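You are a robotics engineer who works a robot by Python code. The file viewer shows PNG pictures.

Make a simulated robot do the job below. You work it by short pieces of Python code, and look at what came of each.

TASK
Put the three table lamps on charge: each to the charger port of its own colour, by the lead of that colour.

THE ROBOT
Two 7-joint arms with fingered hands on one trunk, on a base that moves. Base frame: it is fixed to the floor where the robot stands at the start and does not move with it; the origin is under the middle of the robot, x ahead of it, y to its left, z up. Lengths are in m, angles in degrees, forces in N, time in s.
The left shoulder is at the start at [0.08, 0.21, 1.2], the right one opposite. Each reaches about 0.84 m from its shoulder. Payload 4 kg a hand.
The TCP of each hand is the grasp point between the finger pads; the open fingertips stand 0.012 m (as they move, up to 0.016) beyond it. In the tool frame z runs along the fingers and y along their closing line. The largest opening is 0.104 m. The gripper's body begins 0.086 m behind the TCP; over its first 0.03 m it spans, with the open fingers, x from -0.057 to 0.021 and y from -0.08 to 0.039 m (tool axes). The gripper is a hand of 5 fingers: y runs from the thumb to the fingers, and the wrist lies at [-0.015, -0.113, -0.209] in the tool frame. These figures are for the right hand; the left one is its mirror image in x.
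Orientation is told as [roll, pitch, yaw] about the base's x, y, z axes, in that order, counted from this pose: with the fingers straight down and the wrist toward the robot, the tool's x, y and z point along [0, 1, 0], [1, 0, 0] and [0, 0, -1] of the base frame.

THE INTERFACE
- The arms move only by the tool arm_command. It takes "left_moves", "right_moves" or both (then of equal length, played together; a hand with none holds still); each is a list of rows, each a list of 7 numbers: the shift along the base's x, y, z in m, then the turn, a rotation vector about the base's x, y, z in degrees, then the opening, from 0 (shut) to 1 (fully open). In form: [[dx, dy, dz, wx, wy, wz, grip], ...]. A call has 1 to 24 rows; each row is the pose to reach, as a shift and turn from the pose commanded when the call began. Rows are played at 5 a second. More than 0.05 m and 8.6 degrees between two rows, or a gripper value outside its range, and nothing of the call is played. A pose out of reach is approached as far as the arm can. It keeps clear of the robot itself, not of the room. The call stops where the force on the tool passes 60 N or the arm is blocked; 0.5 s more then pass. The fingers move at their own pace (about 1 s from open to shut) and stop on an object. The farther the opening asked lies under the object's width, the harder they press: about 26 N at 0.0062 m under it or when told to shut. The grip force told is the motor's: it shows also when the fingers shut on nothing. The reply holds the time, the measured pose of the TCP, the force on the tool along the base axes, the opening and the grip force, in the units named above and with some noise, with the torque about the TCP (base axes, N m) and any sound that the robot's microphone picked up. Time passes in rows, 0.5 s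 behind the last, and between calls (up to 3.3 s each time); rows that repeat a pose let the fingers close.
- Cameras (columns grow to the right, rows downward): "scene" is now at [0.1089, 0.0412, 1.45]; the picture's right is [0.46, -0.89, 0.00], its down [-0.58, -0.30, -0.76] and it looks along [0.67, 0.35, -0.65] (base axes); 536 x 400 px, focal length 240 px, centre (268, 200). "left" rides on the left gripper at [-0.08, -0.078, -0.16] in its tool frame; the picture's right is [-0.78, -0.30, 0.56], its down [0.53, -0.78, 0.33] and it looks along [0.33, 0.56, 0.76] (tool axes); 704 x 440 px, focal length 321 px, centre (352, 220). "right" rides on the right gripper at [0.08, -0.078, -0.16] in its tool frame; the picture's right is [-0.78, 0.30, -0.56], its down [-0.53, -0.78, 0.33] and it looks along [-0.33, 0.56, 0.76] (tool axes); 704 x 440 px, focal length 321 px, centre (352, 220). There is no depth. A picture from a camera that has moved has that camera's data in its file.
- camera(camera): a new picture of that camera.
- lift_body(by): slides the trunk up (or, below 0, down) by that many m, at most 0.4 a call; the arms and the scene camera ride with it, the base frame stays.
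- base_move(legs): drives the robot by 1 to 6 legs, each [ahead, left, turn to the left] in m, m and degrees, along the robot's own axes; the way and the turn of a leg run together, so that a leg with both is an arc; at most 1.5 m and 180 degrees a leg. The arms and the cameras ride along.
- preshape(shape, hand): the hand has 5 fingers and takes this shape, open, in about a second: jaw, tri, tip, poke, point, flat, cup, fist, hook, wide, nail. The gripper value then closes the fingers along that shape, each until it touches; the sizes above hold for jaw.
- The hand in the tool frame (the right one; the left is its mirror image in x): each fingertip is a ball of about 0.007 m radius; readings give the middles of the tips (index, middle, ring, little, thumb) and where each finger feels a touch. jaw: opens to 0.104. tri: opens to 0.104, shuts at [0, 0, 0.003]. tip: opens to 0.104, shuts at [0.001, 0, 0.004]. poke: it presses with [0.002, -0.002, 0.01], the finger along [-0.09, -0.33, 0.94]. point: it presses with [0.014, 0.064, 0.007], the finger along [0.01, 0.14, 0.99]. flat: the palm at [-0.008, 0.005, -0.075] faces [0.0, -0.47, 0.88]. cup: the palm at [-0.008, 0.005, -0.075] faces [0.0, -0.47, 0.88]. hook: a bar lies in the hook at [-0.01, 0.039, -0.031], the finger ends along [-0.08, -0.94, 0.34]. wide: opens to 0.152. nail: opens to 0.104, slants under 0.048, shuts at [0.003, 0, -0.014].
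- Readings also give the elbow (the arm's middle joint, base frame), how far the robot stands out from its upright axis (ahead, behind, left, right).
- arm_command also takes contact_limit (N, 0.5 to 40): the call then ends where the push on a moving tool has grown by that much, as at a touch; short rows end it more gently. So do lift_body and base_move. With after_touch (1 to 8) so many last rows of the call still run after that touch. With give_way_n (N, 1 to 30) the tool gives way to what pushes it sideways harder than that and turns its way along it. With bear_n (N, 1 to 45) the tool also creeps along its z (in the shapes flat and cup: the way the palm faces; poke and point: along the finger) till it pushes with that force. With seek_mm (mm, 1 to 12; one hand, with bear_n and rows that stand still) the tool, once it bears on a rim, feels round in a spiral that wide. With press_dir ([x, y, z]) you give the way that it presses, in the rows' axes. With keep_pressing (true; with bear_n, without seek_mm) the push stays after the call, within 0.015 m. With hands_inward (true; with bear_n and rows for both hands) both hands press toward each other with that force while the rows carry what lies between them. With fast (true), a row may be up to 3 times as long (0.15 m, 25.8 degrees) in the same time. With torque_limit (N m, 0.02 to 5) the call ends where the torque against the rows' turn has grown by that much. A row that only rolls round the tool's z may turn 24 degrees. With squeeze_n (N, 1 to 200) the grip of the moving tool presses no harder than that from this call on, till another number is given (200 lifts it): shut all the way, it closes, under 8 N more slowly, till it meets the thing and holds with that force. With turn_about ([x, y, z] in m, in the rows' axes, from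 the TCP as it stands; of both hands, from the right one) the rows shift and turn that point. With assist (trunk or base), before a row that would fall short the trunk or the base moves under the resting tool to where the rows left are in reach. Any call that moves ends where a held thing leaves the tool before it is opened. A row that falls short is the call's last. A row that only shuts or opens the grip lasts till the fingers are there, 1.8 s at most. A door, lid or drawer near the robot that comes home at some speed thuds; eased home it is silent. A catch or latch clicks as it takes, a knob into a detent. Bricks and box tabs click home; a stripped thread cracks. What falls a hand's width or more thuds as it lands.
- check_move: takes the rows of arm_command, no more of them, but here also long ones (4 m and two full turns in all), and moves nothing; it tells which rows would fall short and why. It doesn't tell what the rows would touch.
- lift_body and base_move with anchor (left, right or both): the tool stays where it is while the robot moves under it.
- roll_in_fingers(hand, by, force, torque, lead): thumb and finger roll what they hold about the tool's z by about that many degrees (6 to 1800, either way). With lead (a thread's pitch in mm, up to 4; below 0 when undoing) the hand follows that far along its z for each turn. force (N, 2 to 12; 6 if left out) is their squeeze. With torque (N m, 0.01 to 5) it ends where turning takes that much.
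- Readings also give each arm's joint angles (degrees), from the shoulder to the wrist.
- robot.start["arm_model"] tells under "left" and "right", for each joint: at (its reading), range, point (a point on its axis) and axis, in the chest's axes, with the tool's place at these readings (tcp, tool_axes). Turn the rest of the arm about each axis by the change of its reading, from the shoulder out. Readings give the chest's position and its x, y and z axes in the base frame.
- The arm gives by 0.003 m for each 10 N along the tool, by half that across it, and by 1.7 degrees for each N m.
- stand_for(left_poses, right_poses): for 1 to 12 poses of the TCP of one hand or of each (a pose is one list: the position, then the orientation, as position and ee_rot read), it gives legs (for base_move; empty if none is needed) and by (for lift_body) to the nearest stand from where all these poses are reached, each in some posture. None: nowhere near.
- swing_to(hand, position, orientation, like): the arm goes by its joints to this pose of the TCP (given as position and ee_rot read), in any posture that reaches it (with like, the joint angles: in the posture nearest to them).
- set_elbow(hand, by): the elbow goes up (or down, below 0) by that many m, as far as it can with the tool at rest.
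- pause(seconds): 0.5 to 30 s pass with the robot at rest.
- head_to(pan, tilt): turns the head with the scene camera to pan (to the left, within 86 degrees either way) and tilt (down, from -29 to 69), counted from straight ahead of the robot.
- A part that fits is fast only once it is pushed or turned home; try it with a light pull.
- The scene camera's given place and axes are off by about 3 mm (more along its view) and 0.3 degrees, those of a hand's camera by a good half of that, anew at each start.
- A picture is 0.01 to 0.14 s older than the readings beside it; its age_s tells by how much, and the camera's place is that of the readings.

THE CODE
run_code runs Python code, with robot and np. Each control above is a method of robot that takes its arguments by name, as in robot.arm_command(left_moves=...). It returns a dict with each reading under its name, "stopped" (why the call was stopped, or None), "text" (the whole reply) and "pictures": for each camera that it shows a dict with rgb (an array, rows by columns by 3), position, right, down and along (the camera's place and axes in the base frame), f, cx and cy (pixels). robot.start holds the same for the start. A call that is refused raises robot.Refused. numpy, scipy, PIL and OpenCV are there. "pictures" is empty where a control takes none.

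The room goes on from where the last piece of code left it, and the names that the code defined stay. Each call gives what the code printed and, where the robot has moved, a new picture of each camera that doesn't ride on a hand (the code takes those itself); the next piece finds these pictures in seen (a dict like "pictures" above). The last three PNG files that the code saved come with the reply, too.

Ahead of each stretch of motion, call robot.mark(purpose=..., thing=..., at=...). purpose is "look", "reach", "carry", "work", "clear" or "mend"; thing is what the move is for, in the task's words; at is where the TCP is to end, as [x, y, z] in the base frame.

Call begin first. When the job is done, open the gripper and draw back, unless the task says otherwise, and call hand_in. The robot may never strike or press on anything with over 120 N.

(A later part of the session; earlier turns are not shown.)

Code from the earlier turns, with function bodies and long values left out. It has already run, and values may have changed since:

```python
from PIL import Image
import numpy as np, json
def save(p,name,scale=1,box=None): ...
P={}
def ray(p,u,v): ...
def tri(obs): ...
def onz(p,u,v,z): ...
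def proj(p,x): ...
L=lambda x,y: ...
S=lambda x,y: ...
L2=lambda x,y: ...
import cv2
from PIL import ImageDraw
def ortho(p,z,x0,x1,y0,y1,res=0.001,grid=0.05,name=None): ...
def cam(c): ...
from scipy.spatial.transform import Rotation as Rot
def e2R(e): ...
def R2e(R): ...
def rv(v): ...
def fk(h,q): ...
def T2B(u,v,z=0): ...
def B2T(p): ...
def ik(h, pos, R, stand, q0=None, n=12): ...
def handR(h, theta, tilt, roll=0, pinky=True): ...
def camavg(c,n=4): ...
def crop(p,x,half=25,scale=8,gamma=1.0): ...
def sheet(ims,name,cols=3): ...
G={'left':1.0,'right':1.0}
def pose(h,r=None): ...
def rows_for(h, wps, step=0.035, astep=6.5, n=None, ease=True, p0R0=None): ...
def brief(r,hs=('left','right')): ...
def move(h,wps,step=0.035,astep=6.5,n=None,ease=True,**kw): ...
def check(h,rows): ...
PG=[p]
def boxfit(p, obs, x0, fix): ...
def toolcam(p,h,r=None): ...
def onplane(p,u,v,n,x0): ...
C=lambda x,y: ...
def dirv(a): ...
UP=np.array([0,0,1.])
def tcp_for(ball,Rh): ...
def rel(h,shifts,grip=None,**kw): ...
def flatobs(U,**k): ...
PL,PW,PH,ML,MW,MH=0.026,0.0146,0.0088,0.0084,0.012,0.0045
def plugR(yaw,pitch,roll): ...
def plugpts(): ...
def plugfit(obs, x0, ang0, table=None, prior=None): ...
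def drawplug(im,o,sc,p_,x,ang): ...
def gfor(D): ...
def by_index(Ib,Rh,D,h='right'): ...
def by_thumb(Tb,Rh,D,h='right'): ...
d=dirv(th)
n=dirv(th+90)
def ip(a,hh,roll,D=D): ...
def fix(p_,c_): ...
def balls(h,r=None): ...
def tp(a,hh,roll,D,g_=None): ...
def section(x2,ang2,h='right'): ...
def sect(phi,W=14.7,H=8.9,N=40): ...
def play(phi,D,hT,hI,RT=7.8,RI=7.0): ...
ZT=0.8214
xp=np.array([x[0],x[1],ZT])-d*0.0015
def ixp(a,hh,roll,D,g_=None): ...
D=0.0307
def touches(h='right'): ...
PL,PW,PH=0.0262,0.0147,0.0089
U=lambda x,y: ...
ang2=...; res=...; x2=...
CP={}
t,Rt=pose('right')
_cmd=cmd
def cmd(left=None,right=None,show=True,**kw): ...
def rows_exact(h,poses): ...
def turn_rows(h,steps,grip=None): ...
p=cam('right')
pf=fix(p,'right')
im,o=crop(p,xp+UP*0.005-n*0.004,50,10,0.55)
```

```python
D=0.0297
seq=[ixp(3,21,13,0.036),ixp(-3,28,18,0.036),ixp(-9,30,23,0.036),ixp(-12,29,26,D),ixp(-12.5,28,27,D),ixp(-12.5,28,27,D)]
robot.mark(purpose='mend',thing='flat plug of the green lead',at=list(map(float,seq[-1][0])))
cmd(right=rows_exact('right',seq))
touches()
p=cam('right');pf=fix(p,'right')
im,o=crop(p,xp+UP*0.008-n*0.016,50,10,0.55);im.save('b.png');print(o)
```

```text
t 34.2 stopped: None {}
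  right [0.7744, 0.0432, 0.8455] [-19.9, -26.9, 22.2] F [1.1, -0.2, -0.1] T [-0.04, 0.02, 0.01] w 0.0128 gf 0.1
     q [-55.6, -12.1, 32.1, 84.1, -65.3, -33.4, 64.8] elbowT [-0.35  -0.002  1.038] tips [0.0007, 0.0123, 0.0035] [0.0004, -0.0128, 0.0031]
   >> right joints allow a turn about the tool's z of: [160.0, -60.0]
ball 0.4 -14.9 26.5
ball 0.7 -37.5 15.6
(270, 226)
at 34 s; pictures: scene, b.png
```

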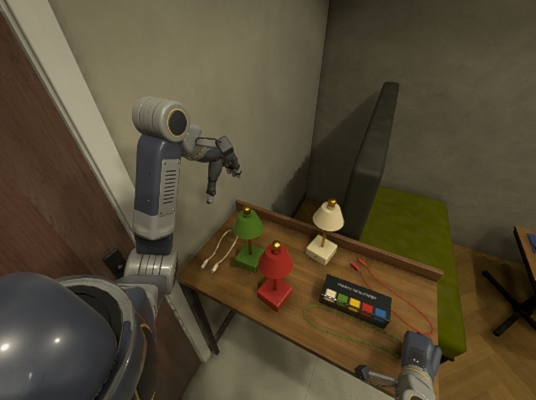

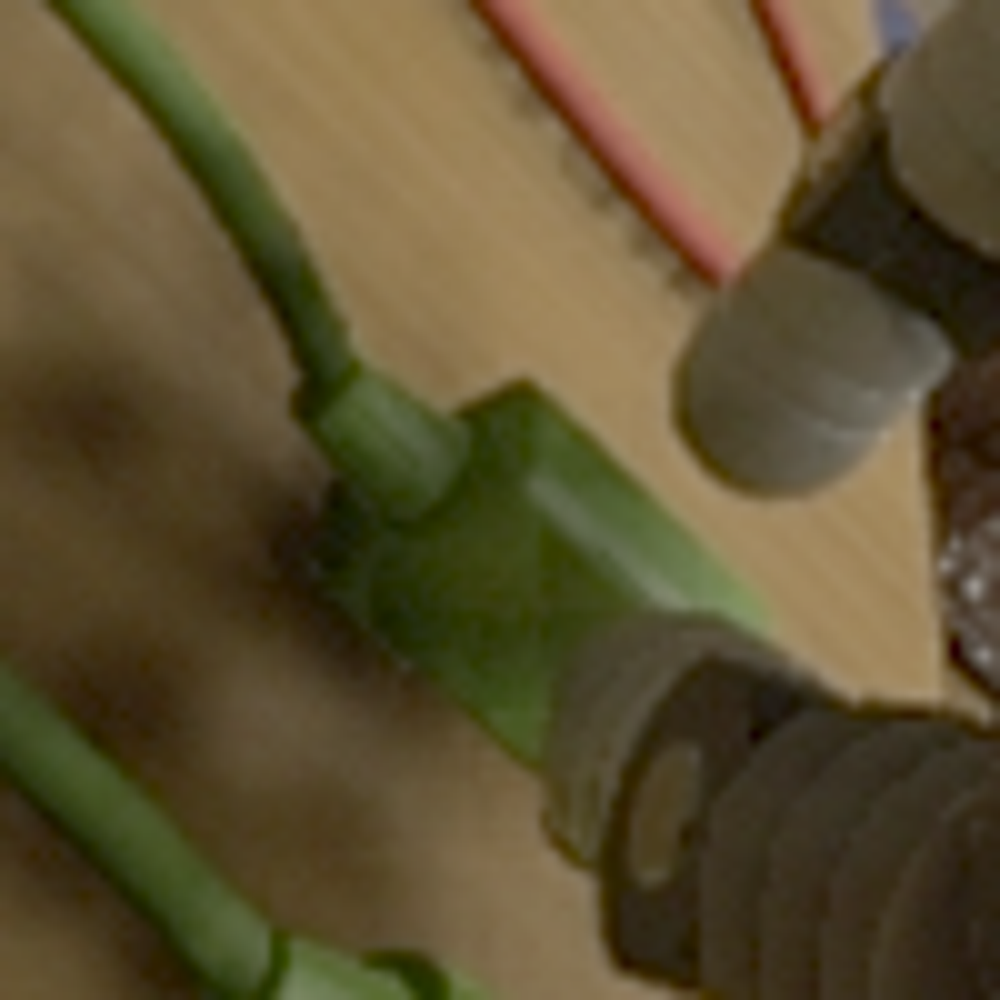

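```python
ST=robot.pause(seconds=0.5);brief(ST,['right']);touches()
p=cam('right');pf=fix(p,'right')
im,o=crop(p,xp+UP*0.008-n*0.016,50,10,0.55);print(o);im.save('b.png')
U=lambda x,y:(o[0]+x/10,o[1]+y/10)
x2,ang2,res=plugfit([(pf,'rtr',U(325,590)),(pf,'rtl',U(528,478)),(pf,'rbl',U(525,372)),(pf,'fbl',U(768,602))],xp+UP*0.008-n*0.016,[-68,0,80],ZT)
print(x2,ang2,res)
drawplug(im,o,10,pf,x2,ang2).save('a.png');section(x2,ang2)
```

```text
t 34.7 stopped: None {}
  right [0.7745, 0.0432, 0.8456] [-19.9, -26.9, 22.2] F [-0.1, -0.2, -0.6] T [0.0, 0.01, -0.04] w 0.0135 gf 0.0
     q [-55.6, -12.1, 32.1, 84.1, -65.3, -33.4, 64.7] elbowT [-0.351 -0.003  1.042] tips [0.0001, 0.0143, 0.0044] [0.0, -0.0147, 0.0028]
   >> left_mean force: [0.06, 0.03, 0.19]
   >> right_mean force: [-0.1, 0.22, 0.09]
ball 1.3 -12.8 26.9
ball 1.0 -39.3 15.2
(270, 226)
[0.78257267 0.0428664  0.82905024] [-70.9673552    0.76065632  88.36463764] [ 0.6 -0.3 -0.2  0.  -0.1  0.2 -0.4  0.1  0.   0.4]
tl -24.1 15.1
tr -24.6 0.4
br -15.7 0.1
bl -15.3 14.8
ball (d,n,h) -2.0 -12.8 26.9
ball (d,n,h) -2.3 -39.3 15.2
at 35 s; pictures: scene, b.png, a.png
```

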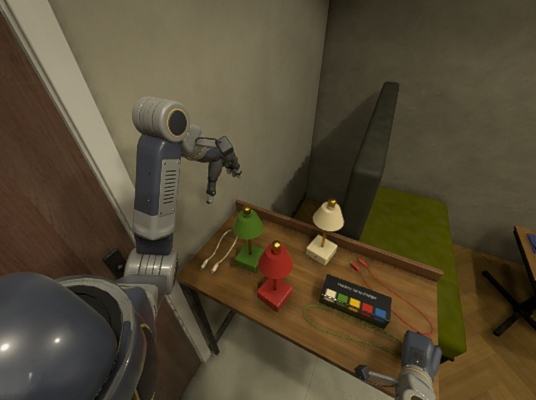

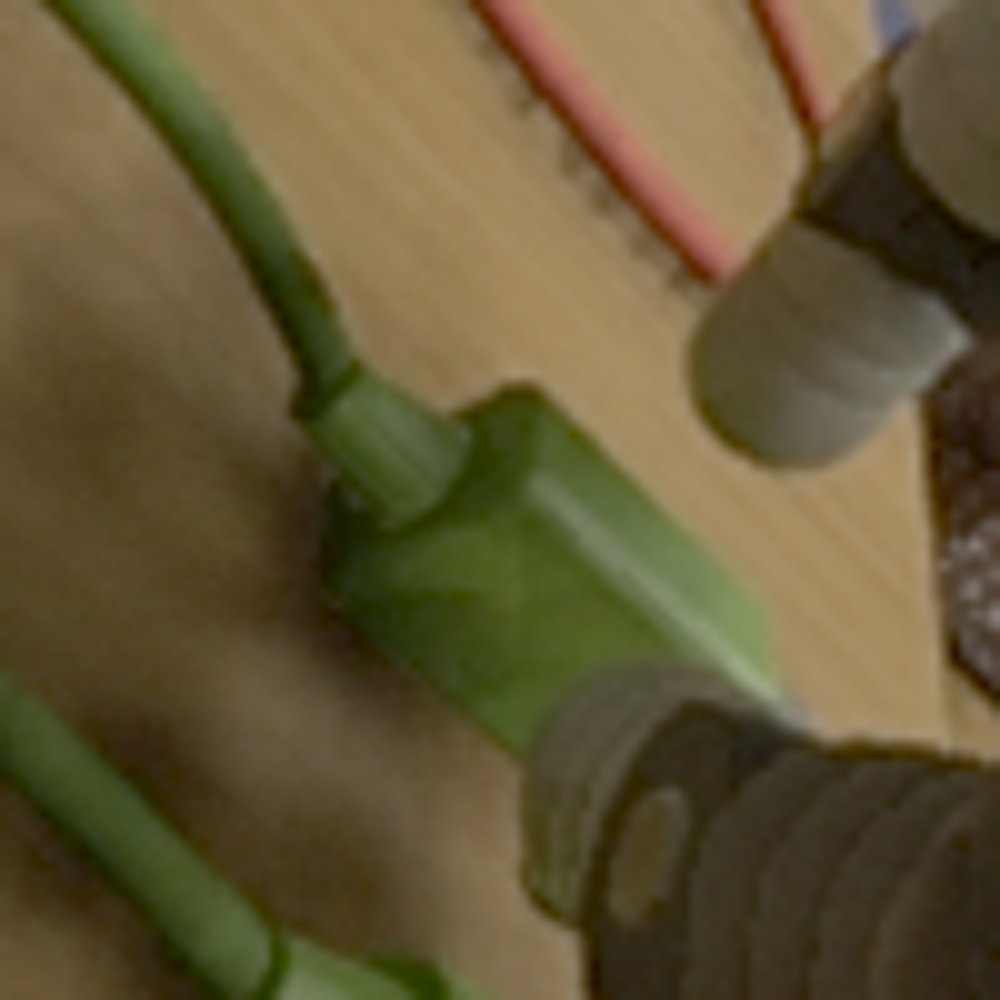

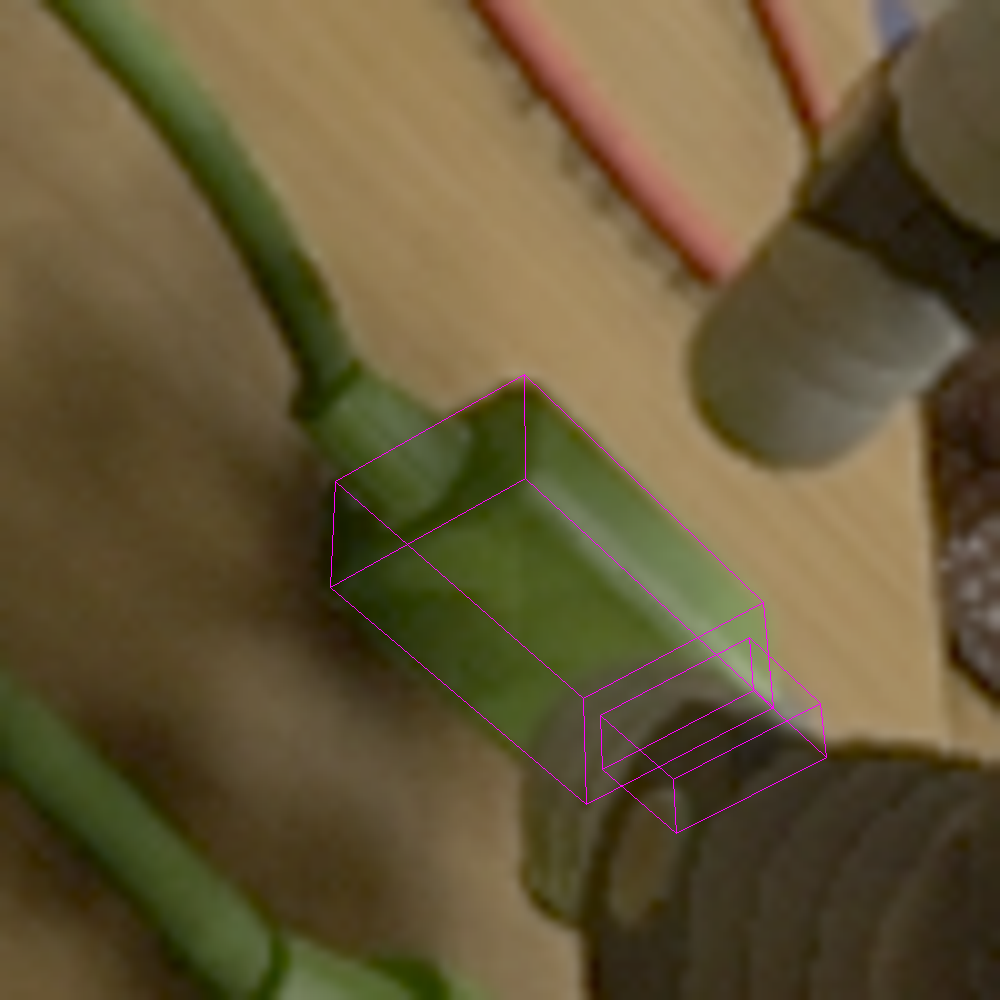

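```python
CP['right']=pose('right')
def gear_path(h,ctr,th,tilt,sgn,D,ioff,toff,phis,lowT=10.3,pre0=1.2,s0=0.0,W=15.0,H=8.9,g_=None):
    # index leads toward sgn*left-of-plug; ctr = plug centre (standing) at the pinch section
    d_=dirv(th);n_=dirv(th+90)*sgn;P0=np.array([ctr[0],ctr[1],ZT])+n_*H/2000
    out=[];lam0=None;s=s0
    for ph in phis:
        lift=0
        if ph<0: lift=-ph;ph=0
        a=np.radians(ph);pre=pre0*np.clip((75-ph)/25,0,1)
        for _ in range(6):
            cx=(W+7-pre)*np.sin(a)-s*np.cos(a);ch=(W+7-pre)*np.cos(a)+s*np.sin(a)
            lam=max(0,np.degrees(np.arcsin((ch-lowT)/(D*1000))))
            if lam0 is None or ph==0: lam0=lam
            s=s0+7*np.radians(ph-(lam0-lam))
        Rh=handR(h,th,tilt,sgn*(lam+1.2))
        out.append((P0+n_*cx/1000+UP*(ch+lift)/1000-Rh@np.array(ioff),Rh,G[h] if g_ is None else g_))
        print('phi %d s %.1f lam %.1f index (%.1f,%.1f) thumb (%.1f,%.1f)'%(ph,s,lam,cx,ch+lift,cx-D*1000*np.cos(np.radians(lam)),ch+lift-D*1000*np.sin(np.radians(lam))))
    return out
th=-70.5;d=dirv(th);n=dirv(th+90)
ctr=x2-d*0.002
seq=gear_path('right',ctr,th,20,1,0.029,(0.0001,0.0143,0.0034),None,[-4,-1.5,0,0,12,25,38,50,62,74,84,90],s0=0.3)
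xp=np.array([ctr[0],ctr[1],ZT])+n*0.00445;x=xp.copy()
robot.mark(purpose='work',thing='flat plug of the green lead',at=list(map(float,seq[-1][0])))
cmd(right=rows_exact('right',seq))
touches()
p=cam('right');pf=fix(p,'right')
im,o=crop(p,xp+UP*0.005+n*0.007,50,10,0.55);im.save('b.png');print(o)
```

```text
phi 0 s 0.3 lam 21.2 index (-0.3,24.8) thumb (-27.3,14.3)
phi 0 s 0.3 lam 21.2 index (-0.3,22.3) thumb (-27.3,11.8)
phi 0 s 0.3 lam 21.2 index (-0.3,20.8) thumb (-27.3,10.3)
phi 0 s 0.3 lam 21.2 index (-0.3,20.8) thumb (-27.3,10.3)
phi 12 s 1.7 lam 21.0 index (2.6,20.7) thumb (-24.4,10.3)
phi 25 s 3.2 lam 20.0 index (5.9,20.2) thumb (-21.4,10.3)
phi 38 s 4.5 lam 17.8 index (9.2,19.2) thumb (-18.4,10.3)
phi 50 s 5.6 lam 14.7 index (12.3,17.7) thumb (-15.7,10.3)
phi 62 s 6.6 lam 11.1 index (15.8,15.9) thumb (-12.7,10.3)
phi 74 s 7.5 lam 5.8 index (19.0,13.2) thumb (-9.8,10.3)
phi 84 s 8.0 lam 0.0 index (21.0,10.2) thumb (-8.0,10.2)
phi 90 s 8.7 lam 0.0 index (22.0,8.7) thumb (-7.0,8.7)
t 37.5 stopped: None {}
  right [0.7923, 0.0493, 0.8341] [-20.0, -1.0, 19.4] F [-0.2, -0.1, 2.7] T [-0.01, 0.01, 0.01] w 0.0145 gf 2.2
     q [-46.9, 9.7, 41.3, 79.6, -31.0, -50.9, 7.5] elbowT [-0.279  0.094  1.031] tips [0.0013, 0.0154, 0.0044] [-0.0005, -0.0127, 0.0032]
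   >> right_touch: [[0.0007, 0.01, 0.0044], -, -, -, [0.0002, -0.0077, 0.0045]]
   >> right joints allow a turn about the tool's z of: [110.0, -140.0]
ball -0.5 22.3 8.4
ball 0.7 -5.8 9.6
touch 0 0.0 16.9 8.5
touch 4 0.5 -0.8 8.3
(283, 230)
at 37 s; pictures: scene, b.png
```

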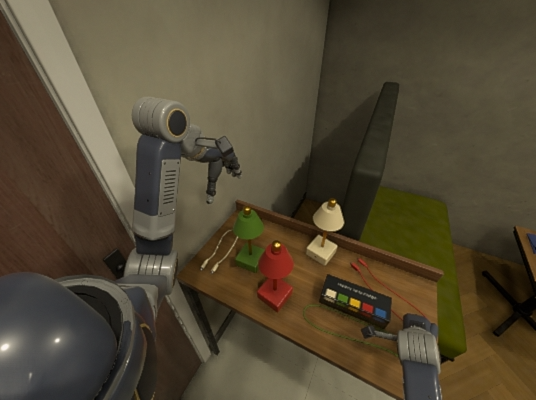

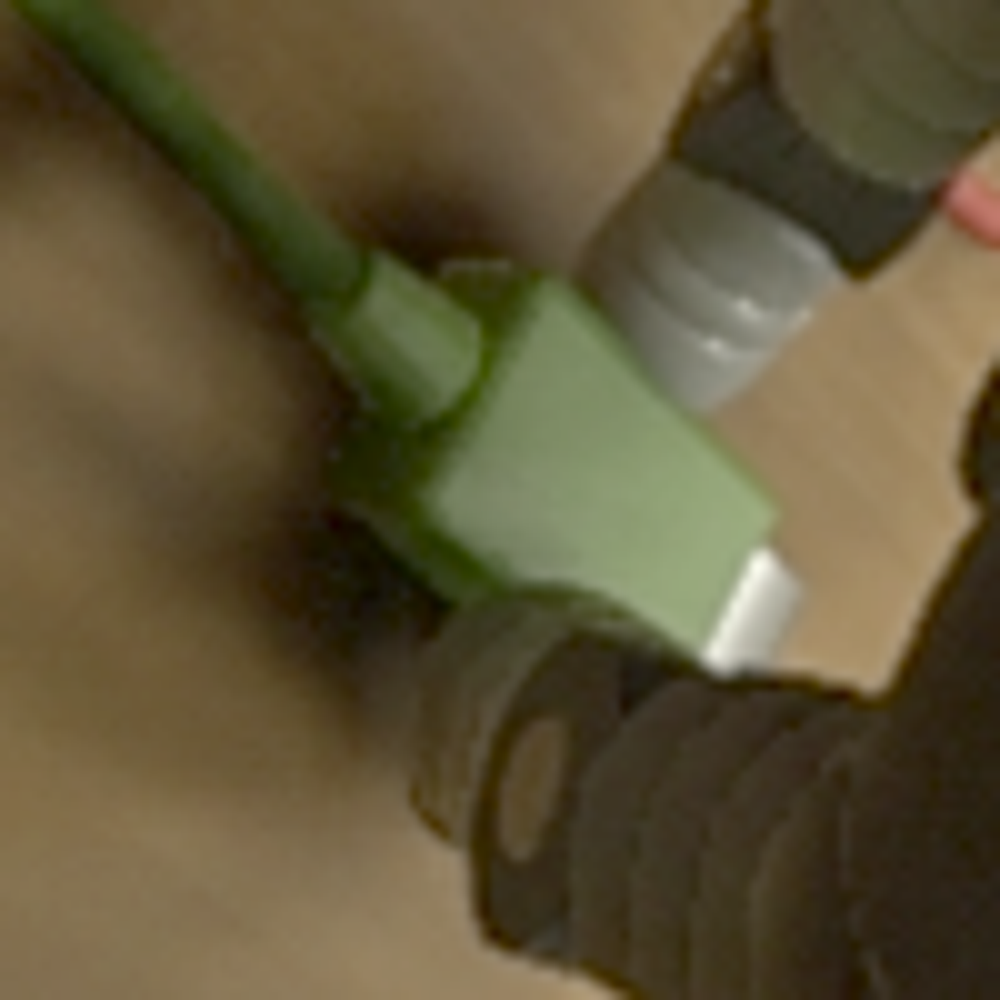

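```python
U=lambda x,y:(o[0]+x/10,o[1]+y/10)
x2,ang2,res=plugfit([(pf,'rtr',U(418,503)),(pf,'rtl',U(548,268)),(pf,'rbl',U(445,260)),(pf,'ftl',U(785,518)),(pf,'mtl',U(808,598))],xp+UP*0.005+n*0.007,[-70,0,10],ZT)
print(x2,ang2,res);section(x2,ang2)
drawplug(im,o,10,pf,x2,ang2).save('a.png')
```

```text
[0.79445584 0.04880741 0.82768263] [-72.16149753   0.74055934  14.12821466] [ 0.  -1.1 -0.2  1.3  0.5  0.3 -0.8 -0.2  0.3 -0.3  0.   0.4]
tl 14.9 12.4
tr 0.6 8.8
br 2.8 0.1
bl 17.0 3.7
ball (d,n,h) -0.9 22.3 8.4
ball (d,n,h) 0.4 -5.8 9.6
at 37 s; pictures: a.png
```

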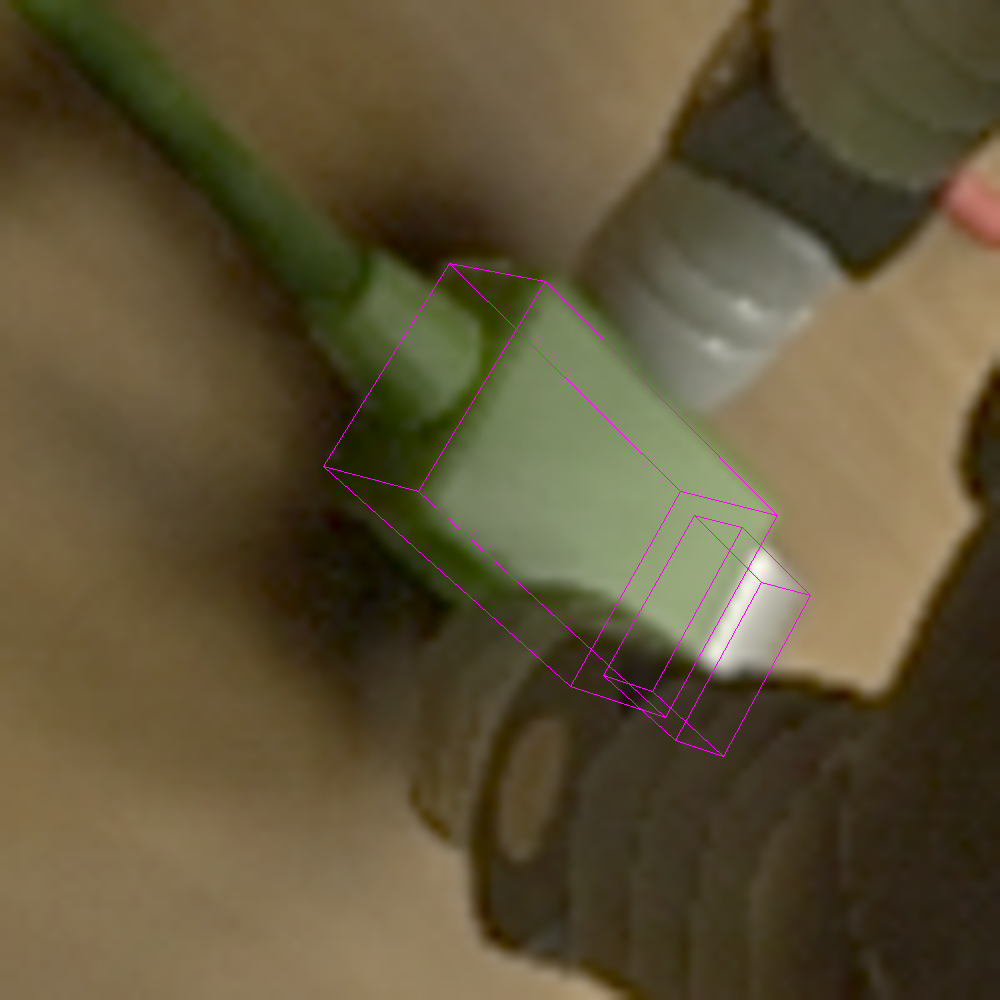

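```python
g0=G['right']
robot.mark(purpose='reach',thing='flat plug of the green lead',at=[0.7923,0.0493,0.833])
cmd(right=[list(-UP*0.001)+[0,0,0,g0],list(-UP*0.0015)+[0,0,0,g0],list(-UP*0.0015)+[0,0,0,0.0],list(-UP*0.0015)+[0,0,0,0.0]],squeeze_n=18)
touches()
robot.mark(purpose='carry',thing='flat plug of the green lead',at=[0.715,0.24,0.846])
rel('right',[UP*0.005,UP*0.013,UP*0.021])
touches()
p=cam('right');pf=fix(p,'right')
im,o=crop(p,(332,280),50,10,0.55);im.save('b.png');print(o)
```

```text
t 39.0 stopped: None {}
  right [0.7941, 0.0473, 0.8331] [-20.1, -1.1, 19.3] F [-0.2, -0.4, 2.3] T [-0.01, -0.01, -0.02] w 0.0143 gf 18.0
     q [-46.7, 9.8, 41.3, 79.1, -31.2, -50.5, 7.6] elbowT [-0.281  0.094  1.031] tips [0.0002, 0.0142, 0.0039] [0.0005, -0.0114, 0.0015]
   >> left_mean force: [-0.07, 0.2, 0.07]
   >> right_mean force: [-0.55, -0.11, 2.73]
   >> right_touch: [[0.0015, 0.0093, 0.004], -, -, -, [0.0, -0.0083, 0.0033]]
   >> right joints allow a turn about the tool's z of: [110.0, -140.0]
ball 2.9 22.2 8.2
ball 1.7 -3.5 9.9
touch 0 1.7 17.3 7.6
touch 4 2.8 -0.3 8.4
t 40.1 stopped: None {}
  right [0.7928, 0.0483, 0.8521] [-20.1, -1.1, 19.3] F [-0.8, 0.4, 0.4] T [0.03, -0.02, 0.02] w 0.0143 gf 18.0
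     q [-46.8, 9.7, 40.8, 83.0, -29.9, -53.9, 5.8] elbowT [-0.281  0.094  1.031] tips [0.0002, 0.0142, 0.0039] [0.0005, -0.0114, 0.0015]
   >> right_touch: [[0.001, 0.0102, 0.0048], -, -, -, [0.0003, -0.0063, 0.0017]]
   >> right joints allow a turn about the tool's z of: [120.0, -150.0]
ball 1.5 21.3 27.2
ball 0.3 -4.4 28.9
touch 0 1.0 17.3 26.0
touch 4 0.6 0.7 28.9
(282, 230)
at 40 s; pictures: scene, b.png
```

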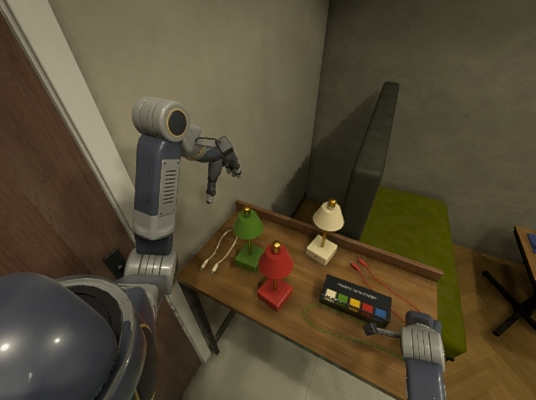

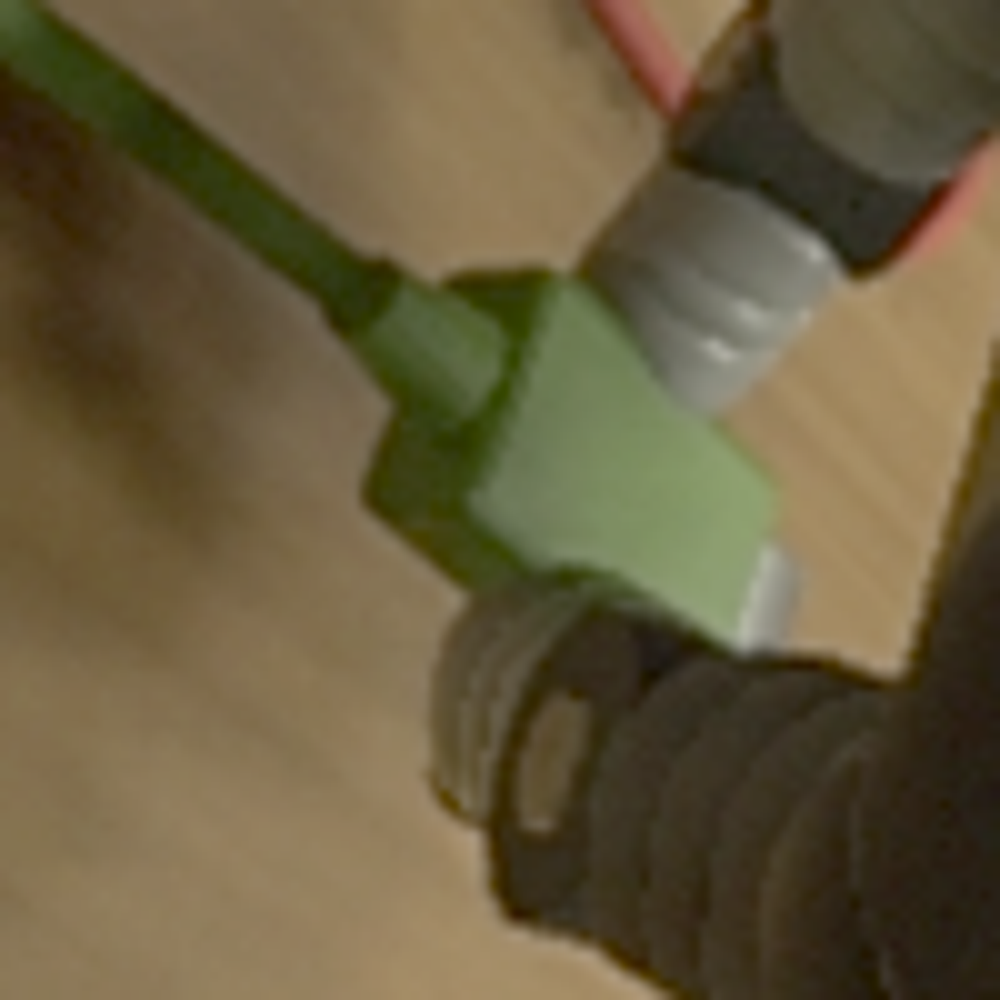

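```python
p=camavg('right',6);pf=fix(p,'right');PG.append(p)
im,o=crop(p,(338,278),36,14,0.6);im.save('b.png');print(o)
save(p,'r.png',1.5)
```

```text
(302, 242)
at 40 s; pictures: b.png, r.png
```

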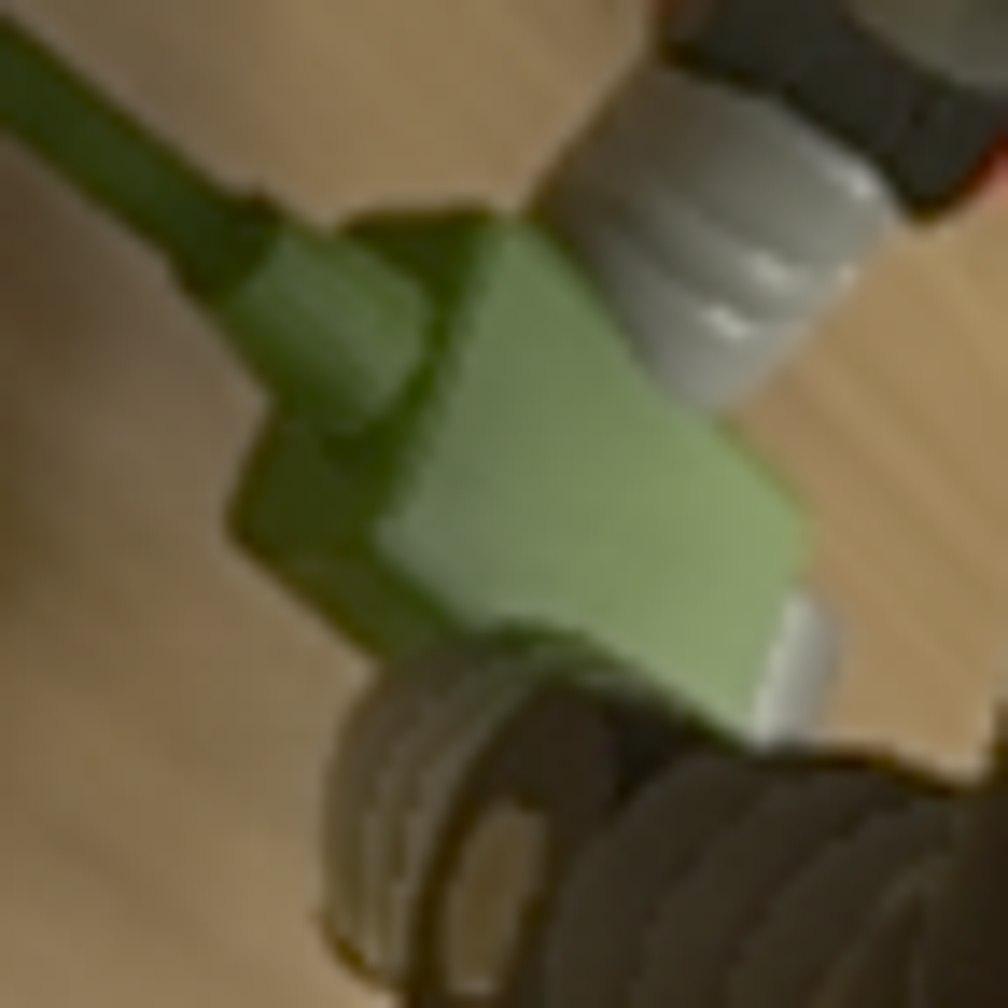

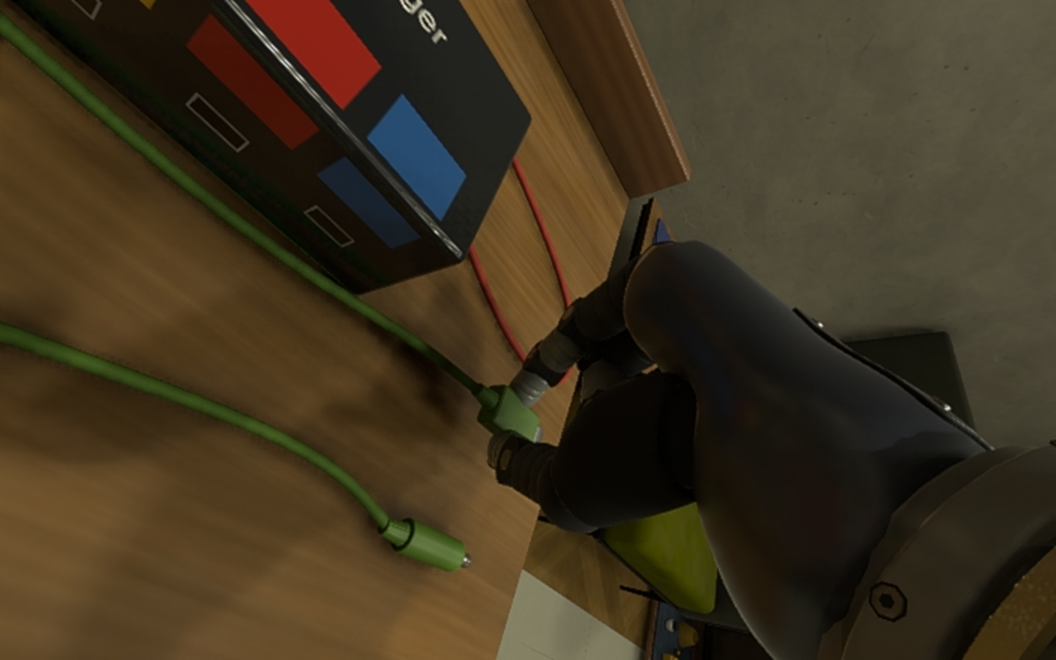

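```python
U=lambda x,y:(o[0]+x/14,o[1]+y/14)
t,Rt=pose('right');mid=t+Rt@np.array([0.0004,0.0015,0.003])
obs=[(pf,'rbr',U(220,532)),(pf,'rtr',U(368,535)),(pf,'rtl',U(503,205)),(pf,'rbl',U(345,215)),(pf,'ftl',U(818,522)),(pf,'mtl',U(846,640))]
x2,ang2,res=plugfit(obs,mid,[-70,0,10],prior=lambda x_,Rp:[((x_[:3]-mid)@Rt[:,1])*2000])
print(x2,ang2,res,'rel mid d,n,z',((x2-mid)@d*1e3).round(1),((x2-mid)@n*1e3).round(1),((x2-mid)[2]*1e3).round(1))
im,o=crop(p,(338,278),36,14,0.6)
drawplug(im,o,14,pf,x2,ang2).save('a.png')
```

```text
[0.79425669 0.04883877 0.84493501] [-69.44378572  -2.10087336   3.75862417] [-0.3 -0.8  0.6 -0.4 -0.2  1.  -0.1  0.3 -0.5  0.1  0.6 -0.4 -0.2] rel mid d,n,z -0.7 -0.0 -4.2
at 40 s; pictures: a.png
```

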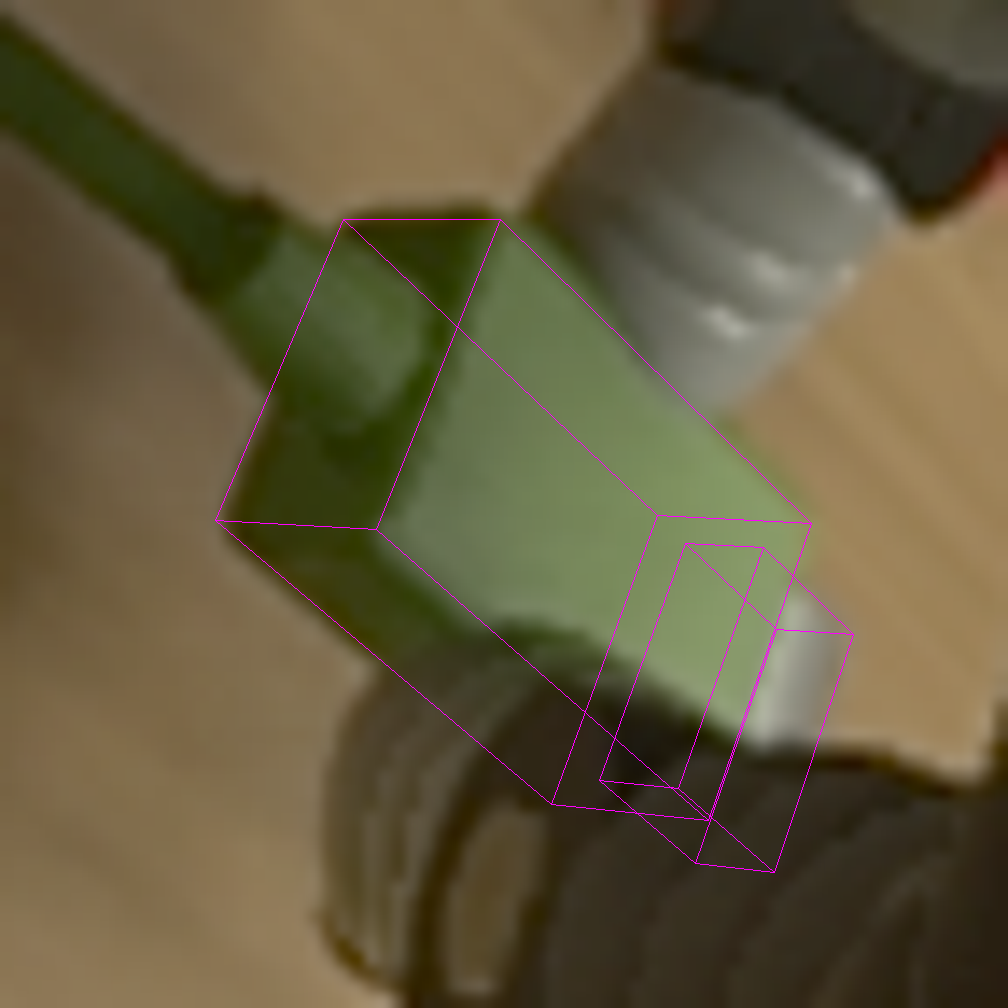

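```python
def set_held(h,xw,angw,r=None):
    t,Rt=pose(h,r);HELD[h]=(Rt.T@(xw-t),Rt.T@plugR(*angw))
HELD={}
set_held('right',x2,ang2);print(HELD)
def tcp_for_plug(h,tip,yaw,pitch=0,roll=0,reach=None):
    po,Ro=HELD[h];Rp=plugR(yaw,pitch,roll);Rt=Rp@Ro.T
    reach=PL/2+ML if reach is None else reach
    return np.array(tip)-Rp@np.array([reach,0,0])-Rt@po,Rt
CY=21.7;cd=dirv(CY);cn=dirv(CY+90)
portg=np.array([0.7334,0.247,0.8425])
w1=tcp_for_plug('right',[0.775,0.055,0.872],-50)
w2=tcp_for_plug('right',[0.730,0.140,0.875],-10)
w3=tcp_for_plug('right',portg-cd*0.020+UP*0.002,CY)
def rows_for(h,wps,step=0.035,astep=6.5,n=None,ease=True,p0R0=None,_f=rows_for):
    return _f(h,wps,step,astep,n,ease,p0R0 or CP.get(h))
rows=rows_for('right',[(*w1,0),(*w2,0),(*w3,0)],step=0.02,astep=6)
print(len(rows),R2e(w3[1]),w3[0]);check('right',rows)
```

```text
{'right': (array([0.0024975 , 0.00141506, 0.00674607]), array([[-0.92549705,  0.00236079, -0.37874745],
       [ 0.02120079,  0.99873568, -0.04558041],
       [ 0.37816099, -0.05021428, -0.92437698]]))}
19 [-22.28051554   2.61247026 110.48392926] [0.69498991 0.23055195 0.85174633]
every row is in reach
right fingertips at the last pose, as now bent (base frame): [[0.691, 0.242, 0.847], [0.681, 0.225, 0.909], [0.693, 0.228, 0.923], [0.703, 0.23, 0.931], [0.7, 0.218, 0.851]]
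at 40 s; pictures: scene
```

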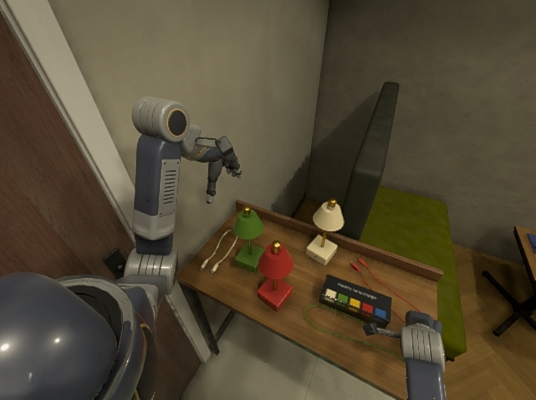

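```python
robot.mark(purpose='carry',thing='flat plug of the green lead',at=list(map(float,w3[0])))
cmd(right=rows)
p=camavg('right',3);save(p,'r.png',1.6)
im,o=crop(p,(355,285),55,9,0.6);im.save('b.png');print(o)
```

```text
t 44.3 stopped: None {}
  right [0.6957, 0.229, 0.8503] [-22.3, 2.7, 110.7] F [-0.1, -0.3, -0.3] T [0.02, -0.01, 0.01] w 0.0136 gf 17.8
     q [-45.2, 16.0, 36.0, 76.9, 25.2, -68.1, -97.8] elbowT [-0.256  0.117  1.036] tips [0.0011, 0.0151, 0.0045] [0.0012, -0.01, 0.0015]
   >> right_touch: [[0.0012, 0.0113, 0.0044], -, -, -, [-0.0003, -0.0059, 0.0014]]
   >> right joints allow a turn about the tool's z of: [40.0, -120.0]
(300, 230)
at 44 s; pictures: scene, r.png, b.png
```

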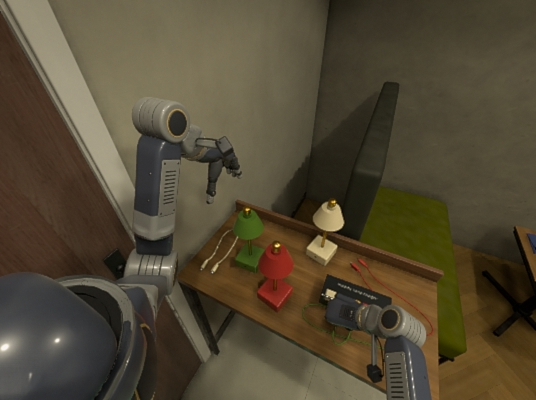

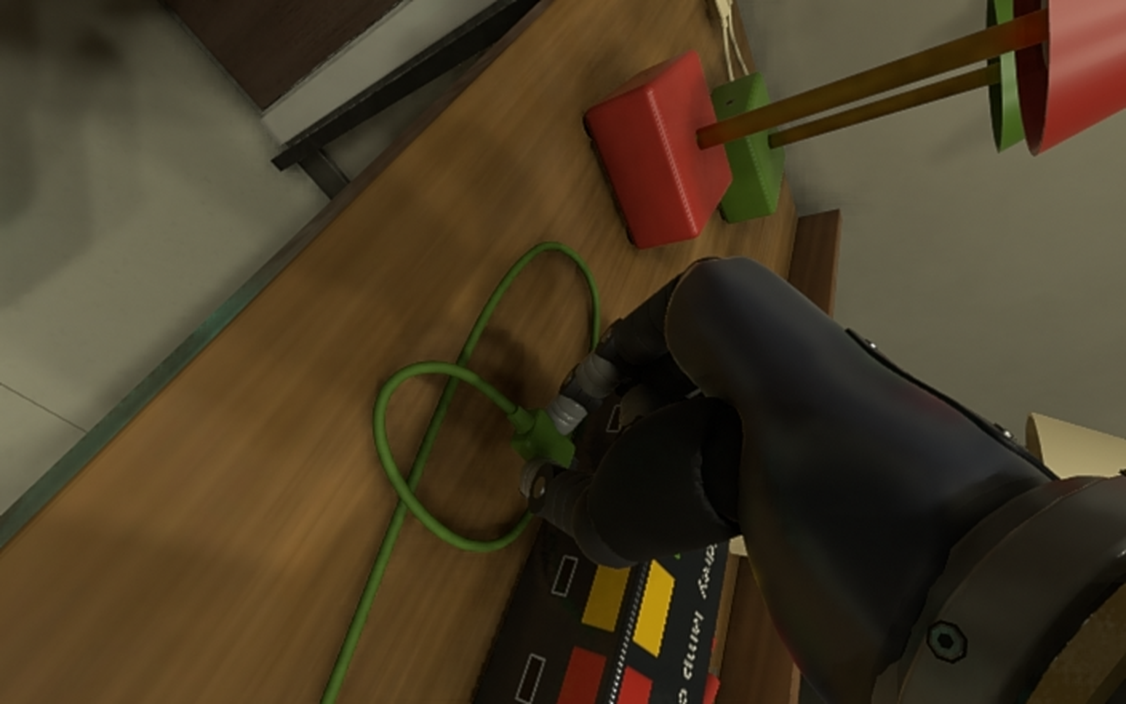

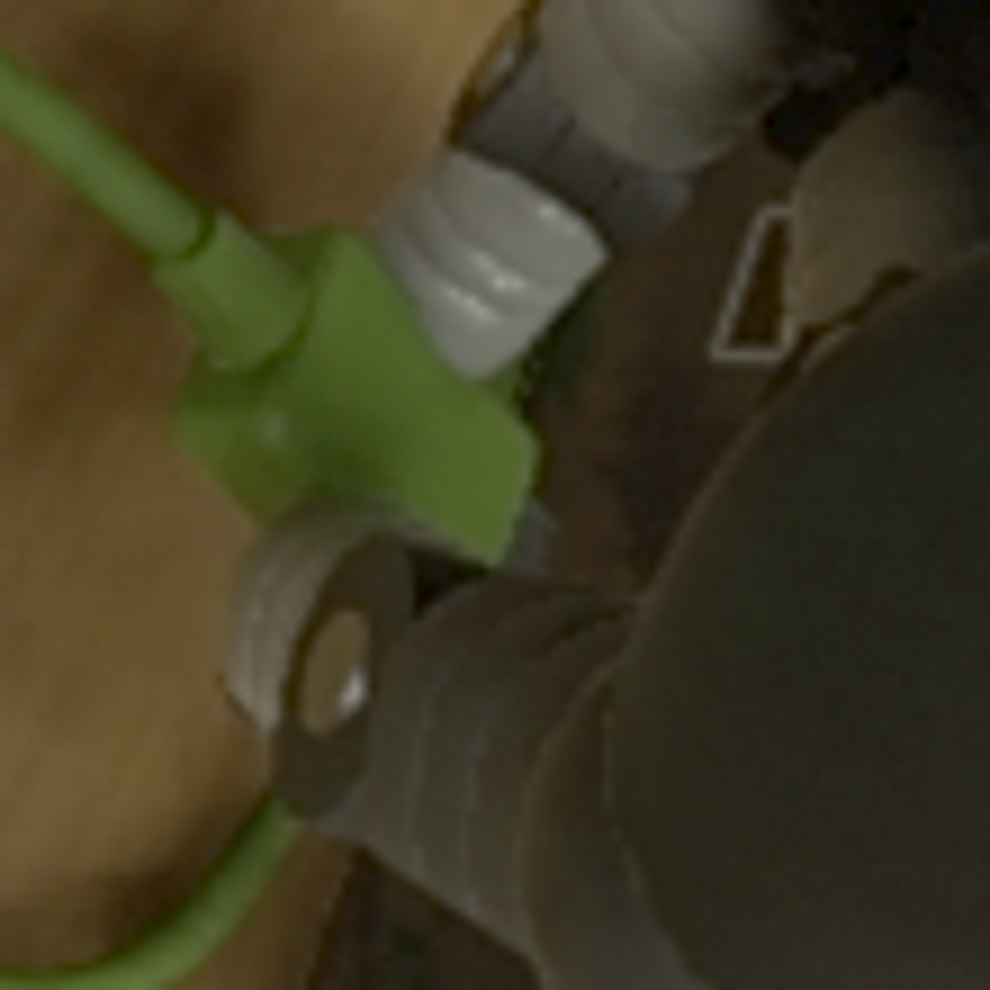

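```python
from scipy.ndimage import map_coordinates, gaussian_filter
from scipy.optimize import minimize
def projN(p_,X):
    Dd=np.asarray(X)-np.array(p_['position']);z=Dd@np.array(p_['along'])
    return np.stack([p_['cx']+p_['f']*(Dd@np.array(p_['right']))/z,p_['cy']+p_['f']*(Dd@np.array(p_['down']))/z],-1)
def rectify(p_,org,ax,ay,a0,a1,b0,b1,res=0.0002):
    A,B=np.meshgrid(np.arange(a0,a1,res)+res/2,np.arange(b1,b0,-res)-res/2)
    uv=projN(p_,np.array(org)+A[...,None]*ax+B[...,None]*ay)
    return cv2.remap(np.ascontiguousarray(p_['rgb']),(uv[...,0]-.5).astype('f4'),(uv[...,1]-.5).astype('f4'),cv2.INTER_CUBIC)
pc=camavg('right',6)
V=[P['right'],PG[1],PG[-1],pc]
ims=[Image.fromarray((255*(rectify(fix(v,'right'),portg,-cn,UP,-0.06,0.13,-0.02,0.035,0.00015)/255.)**0.5).astype('u1')) for v in V]
for im in ims:
    dr=ImageDraw.Draw(im)
    for k in range(-1,4):
        u=(0.06+k*0.036)/0.00015;v=0.035/0.00015;dr.line([(u-6,v),(u+6,v)],fill=(0,255,255));dr.line([(u,v-6),(u,v+6)],fill=(0,255,255))
sheet(ims,'a.png',1)
```

```text
at 44 s; pictures: a.png
```

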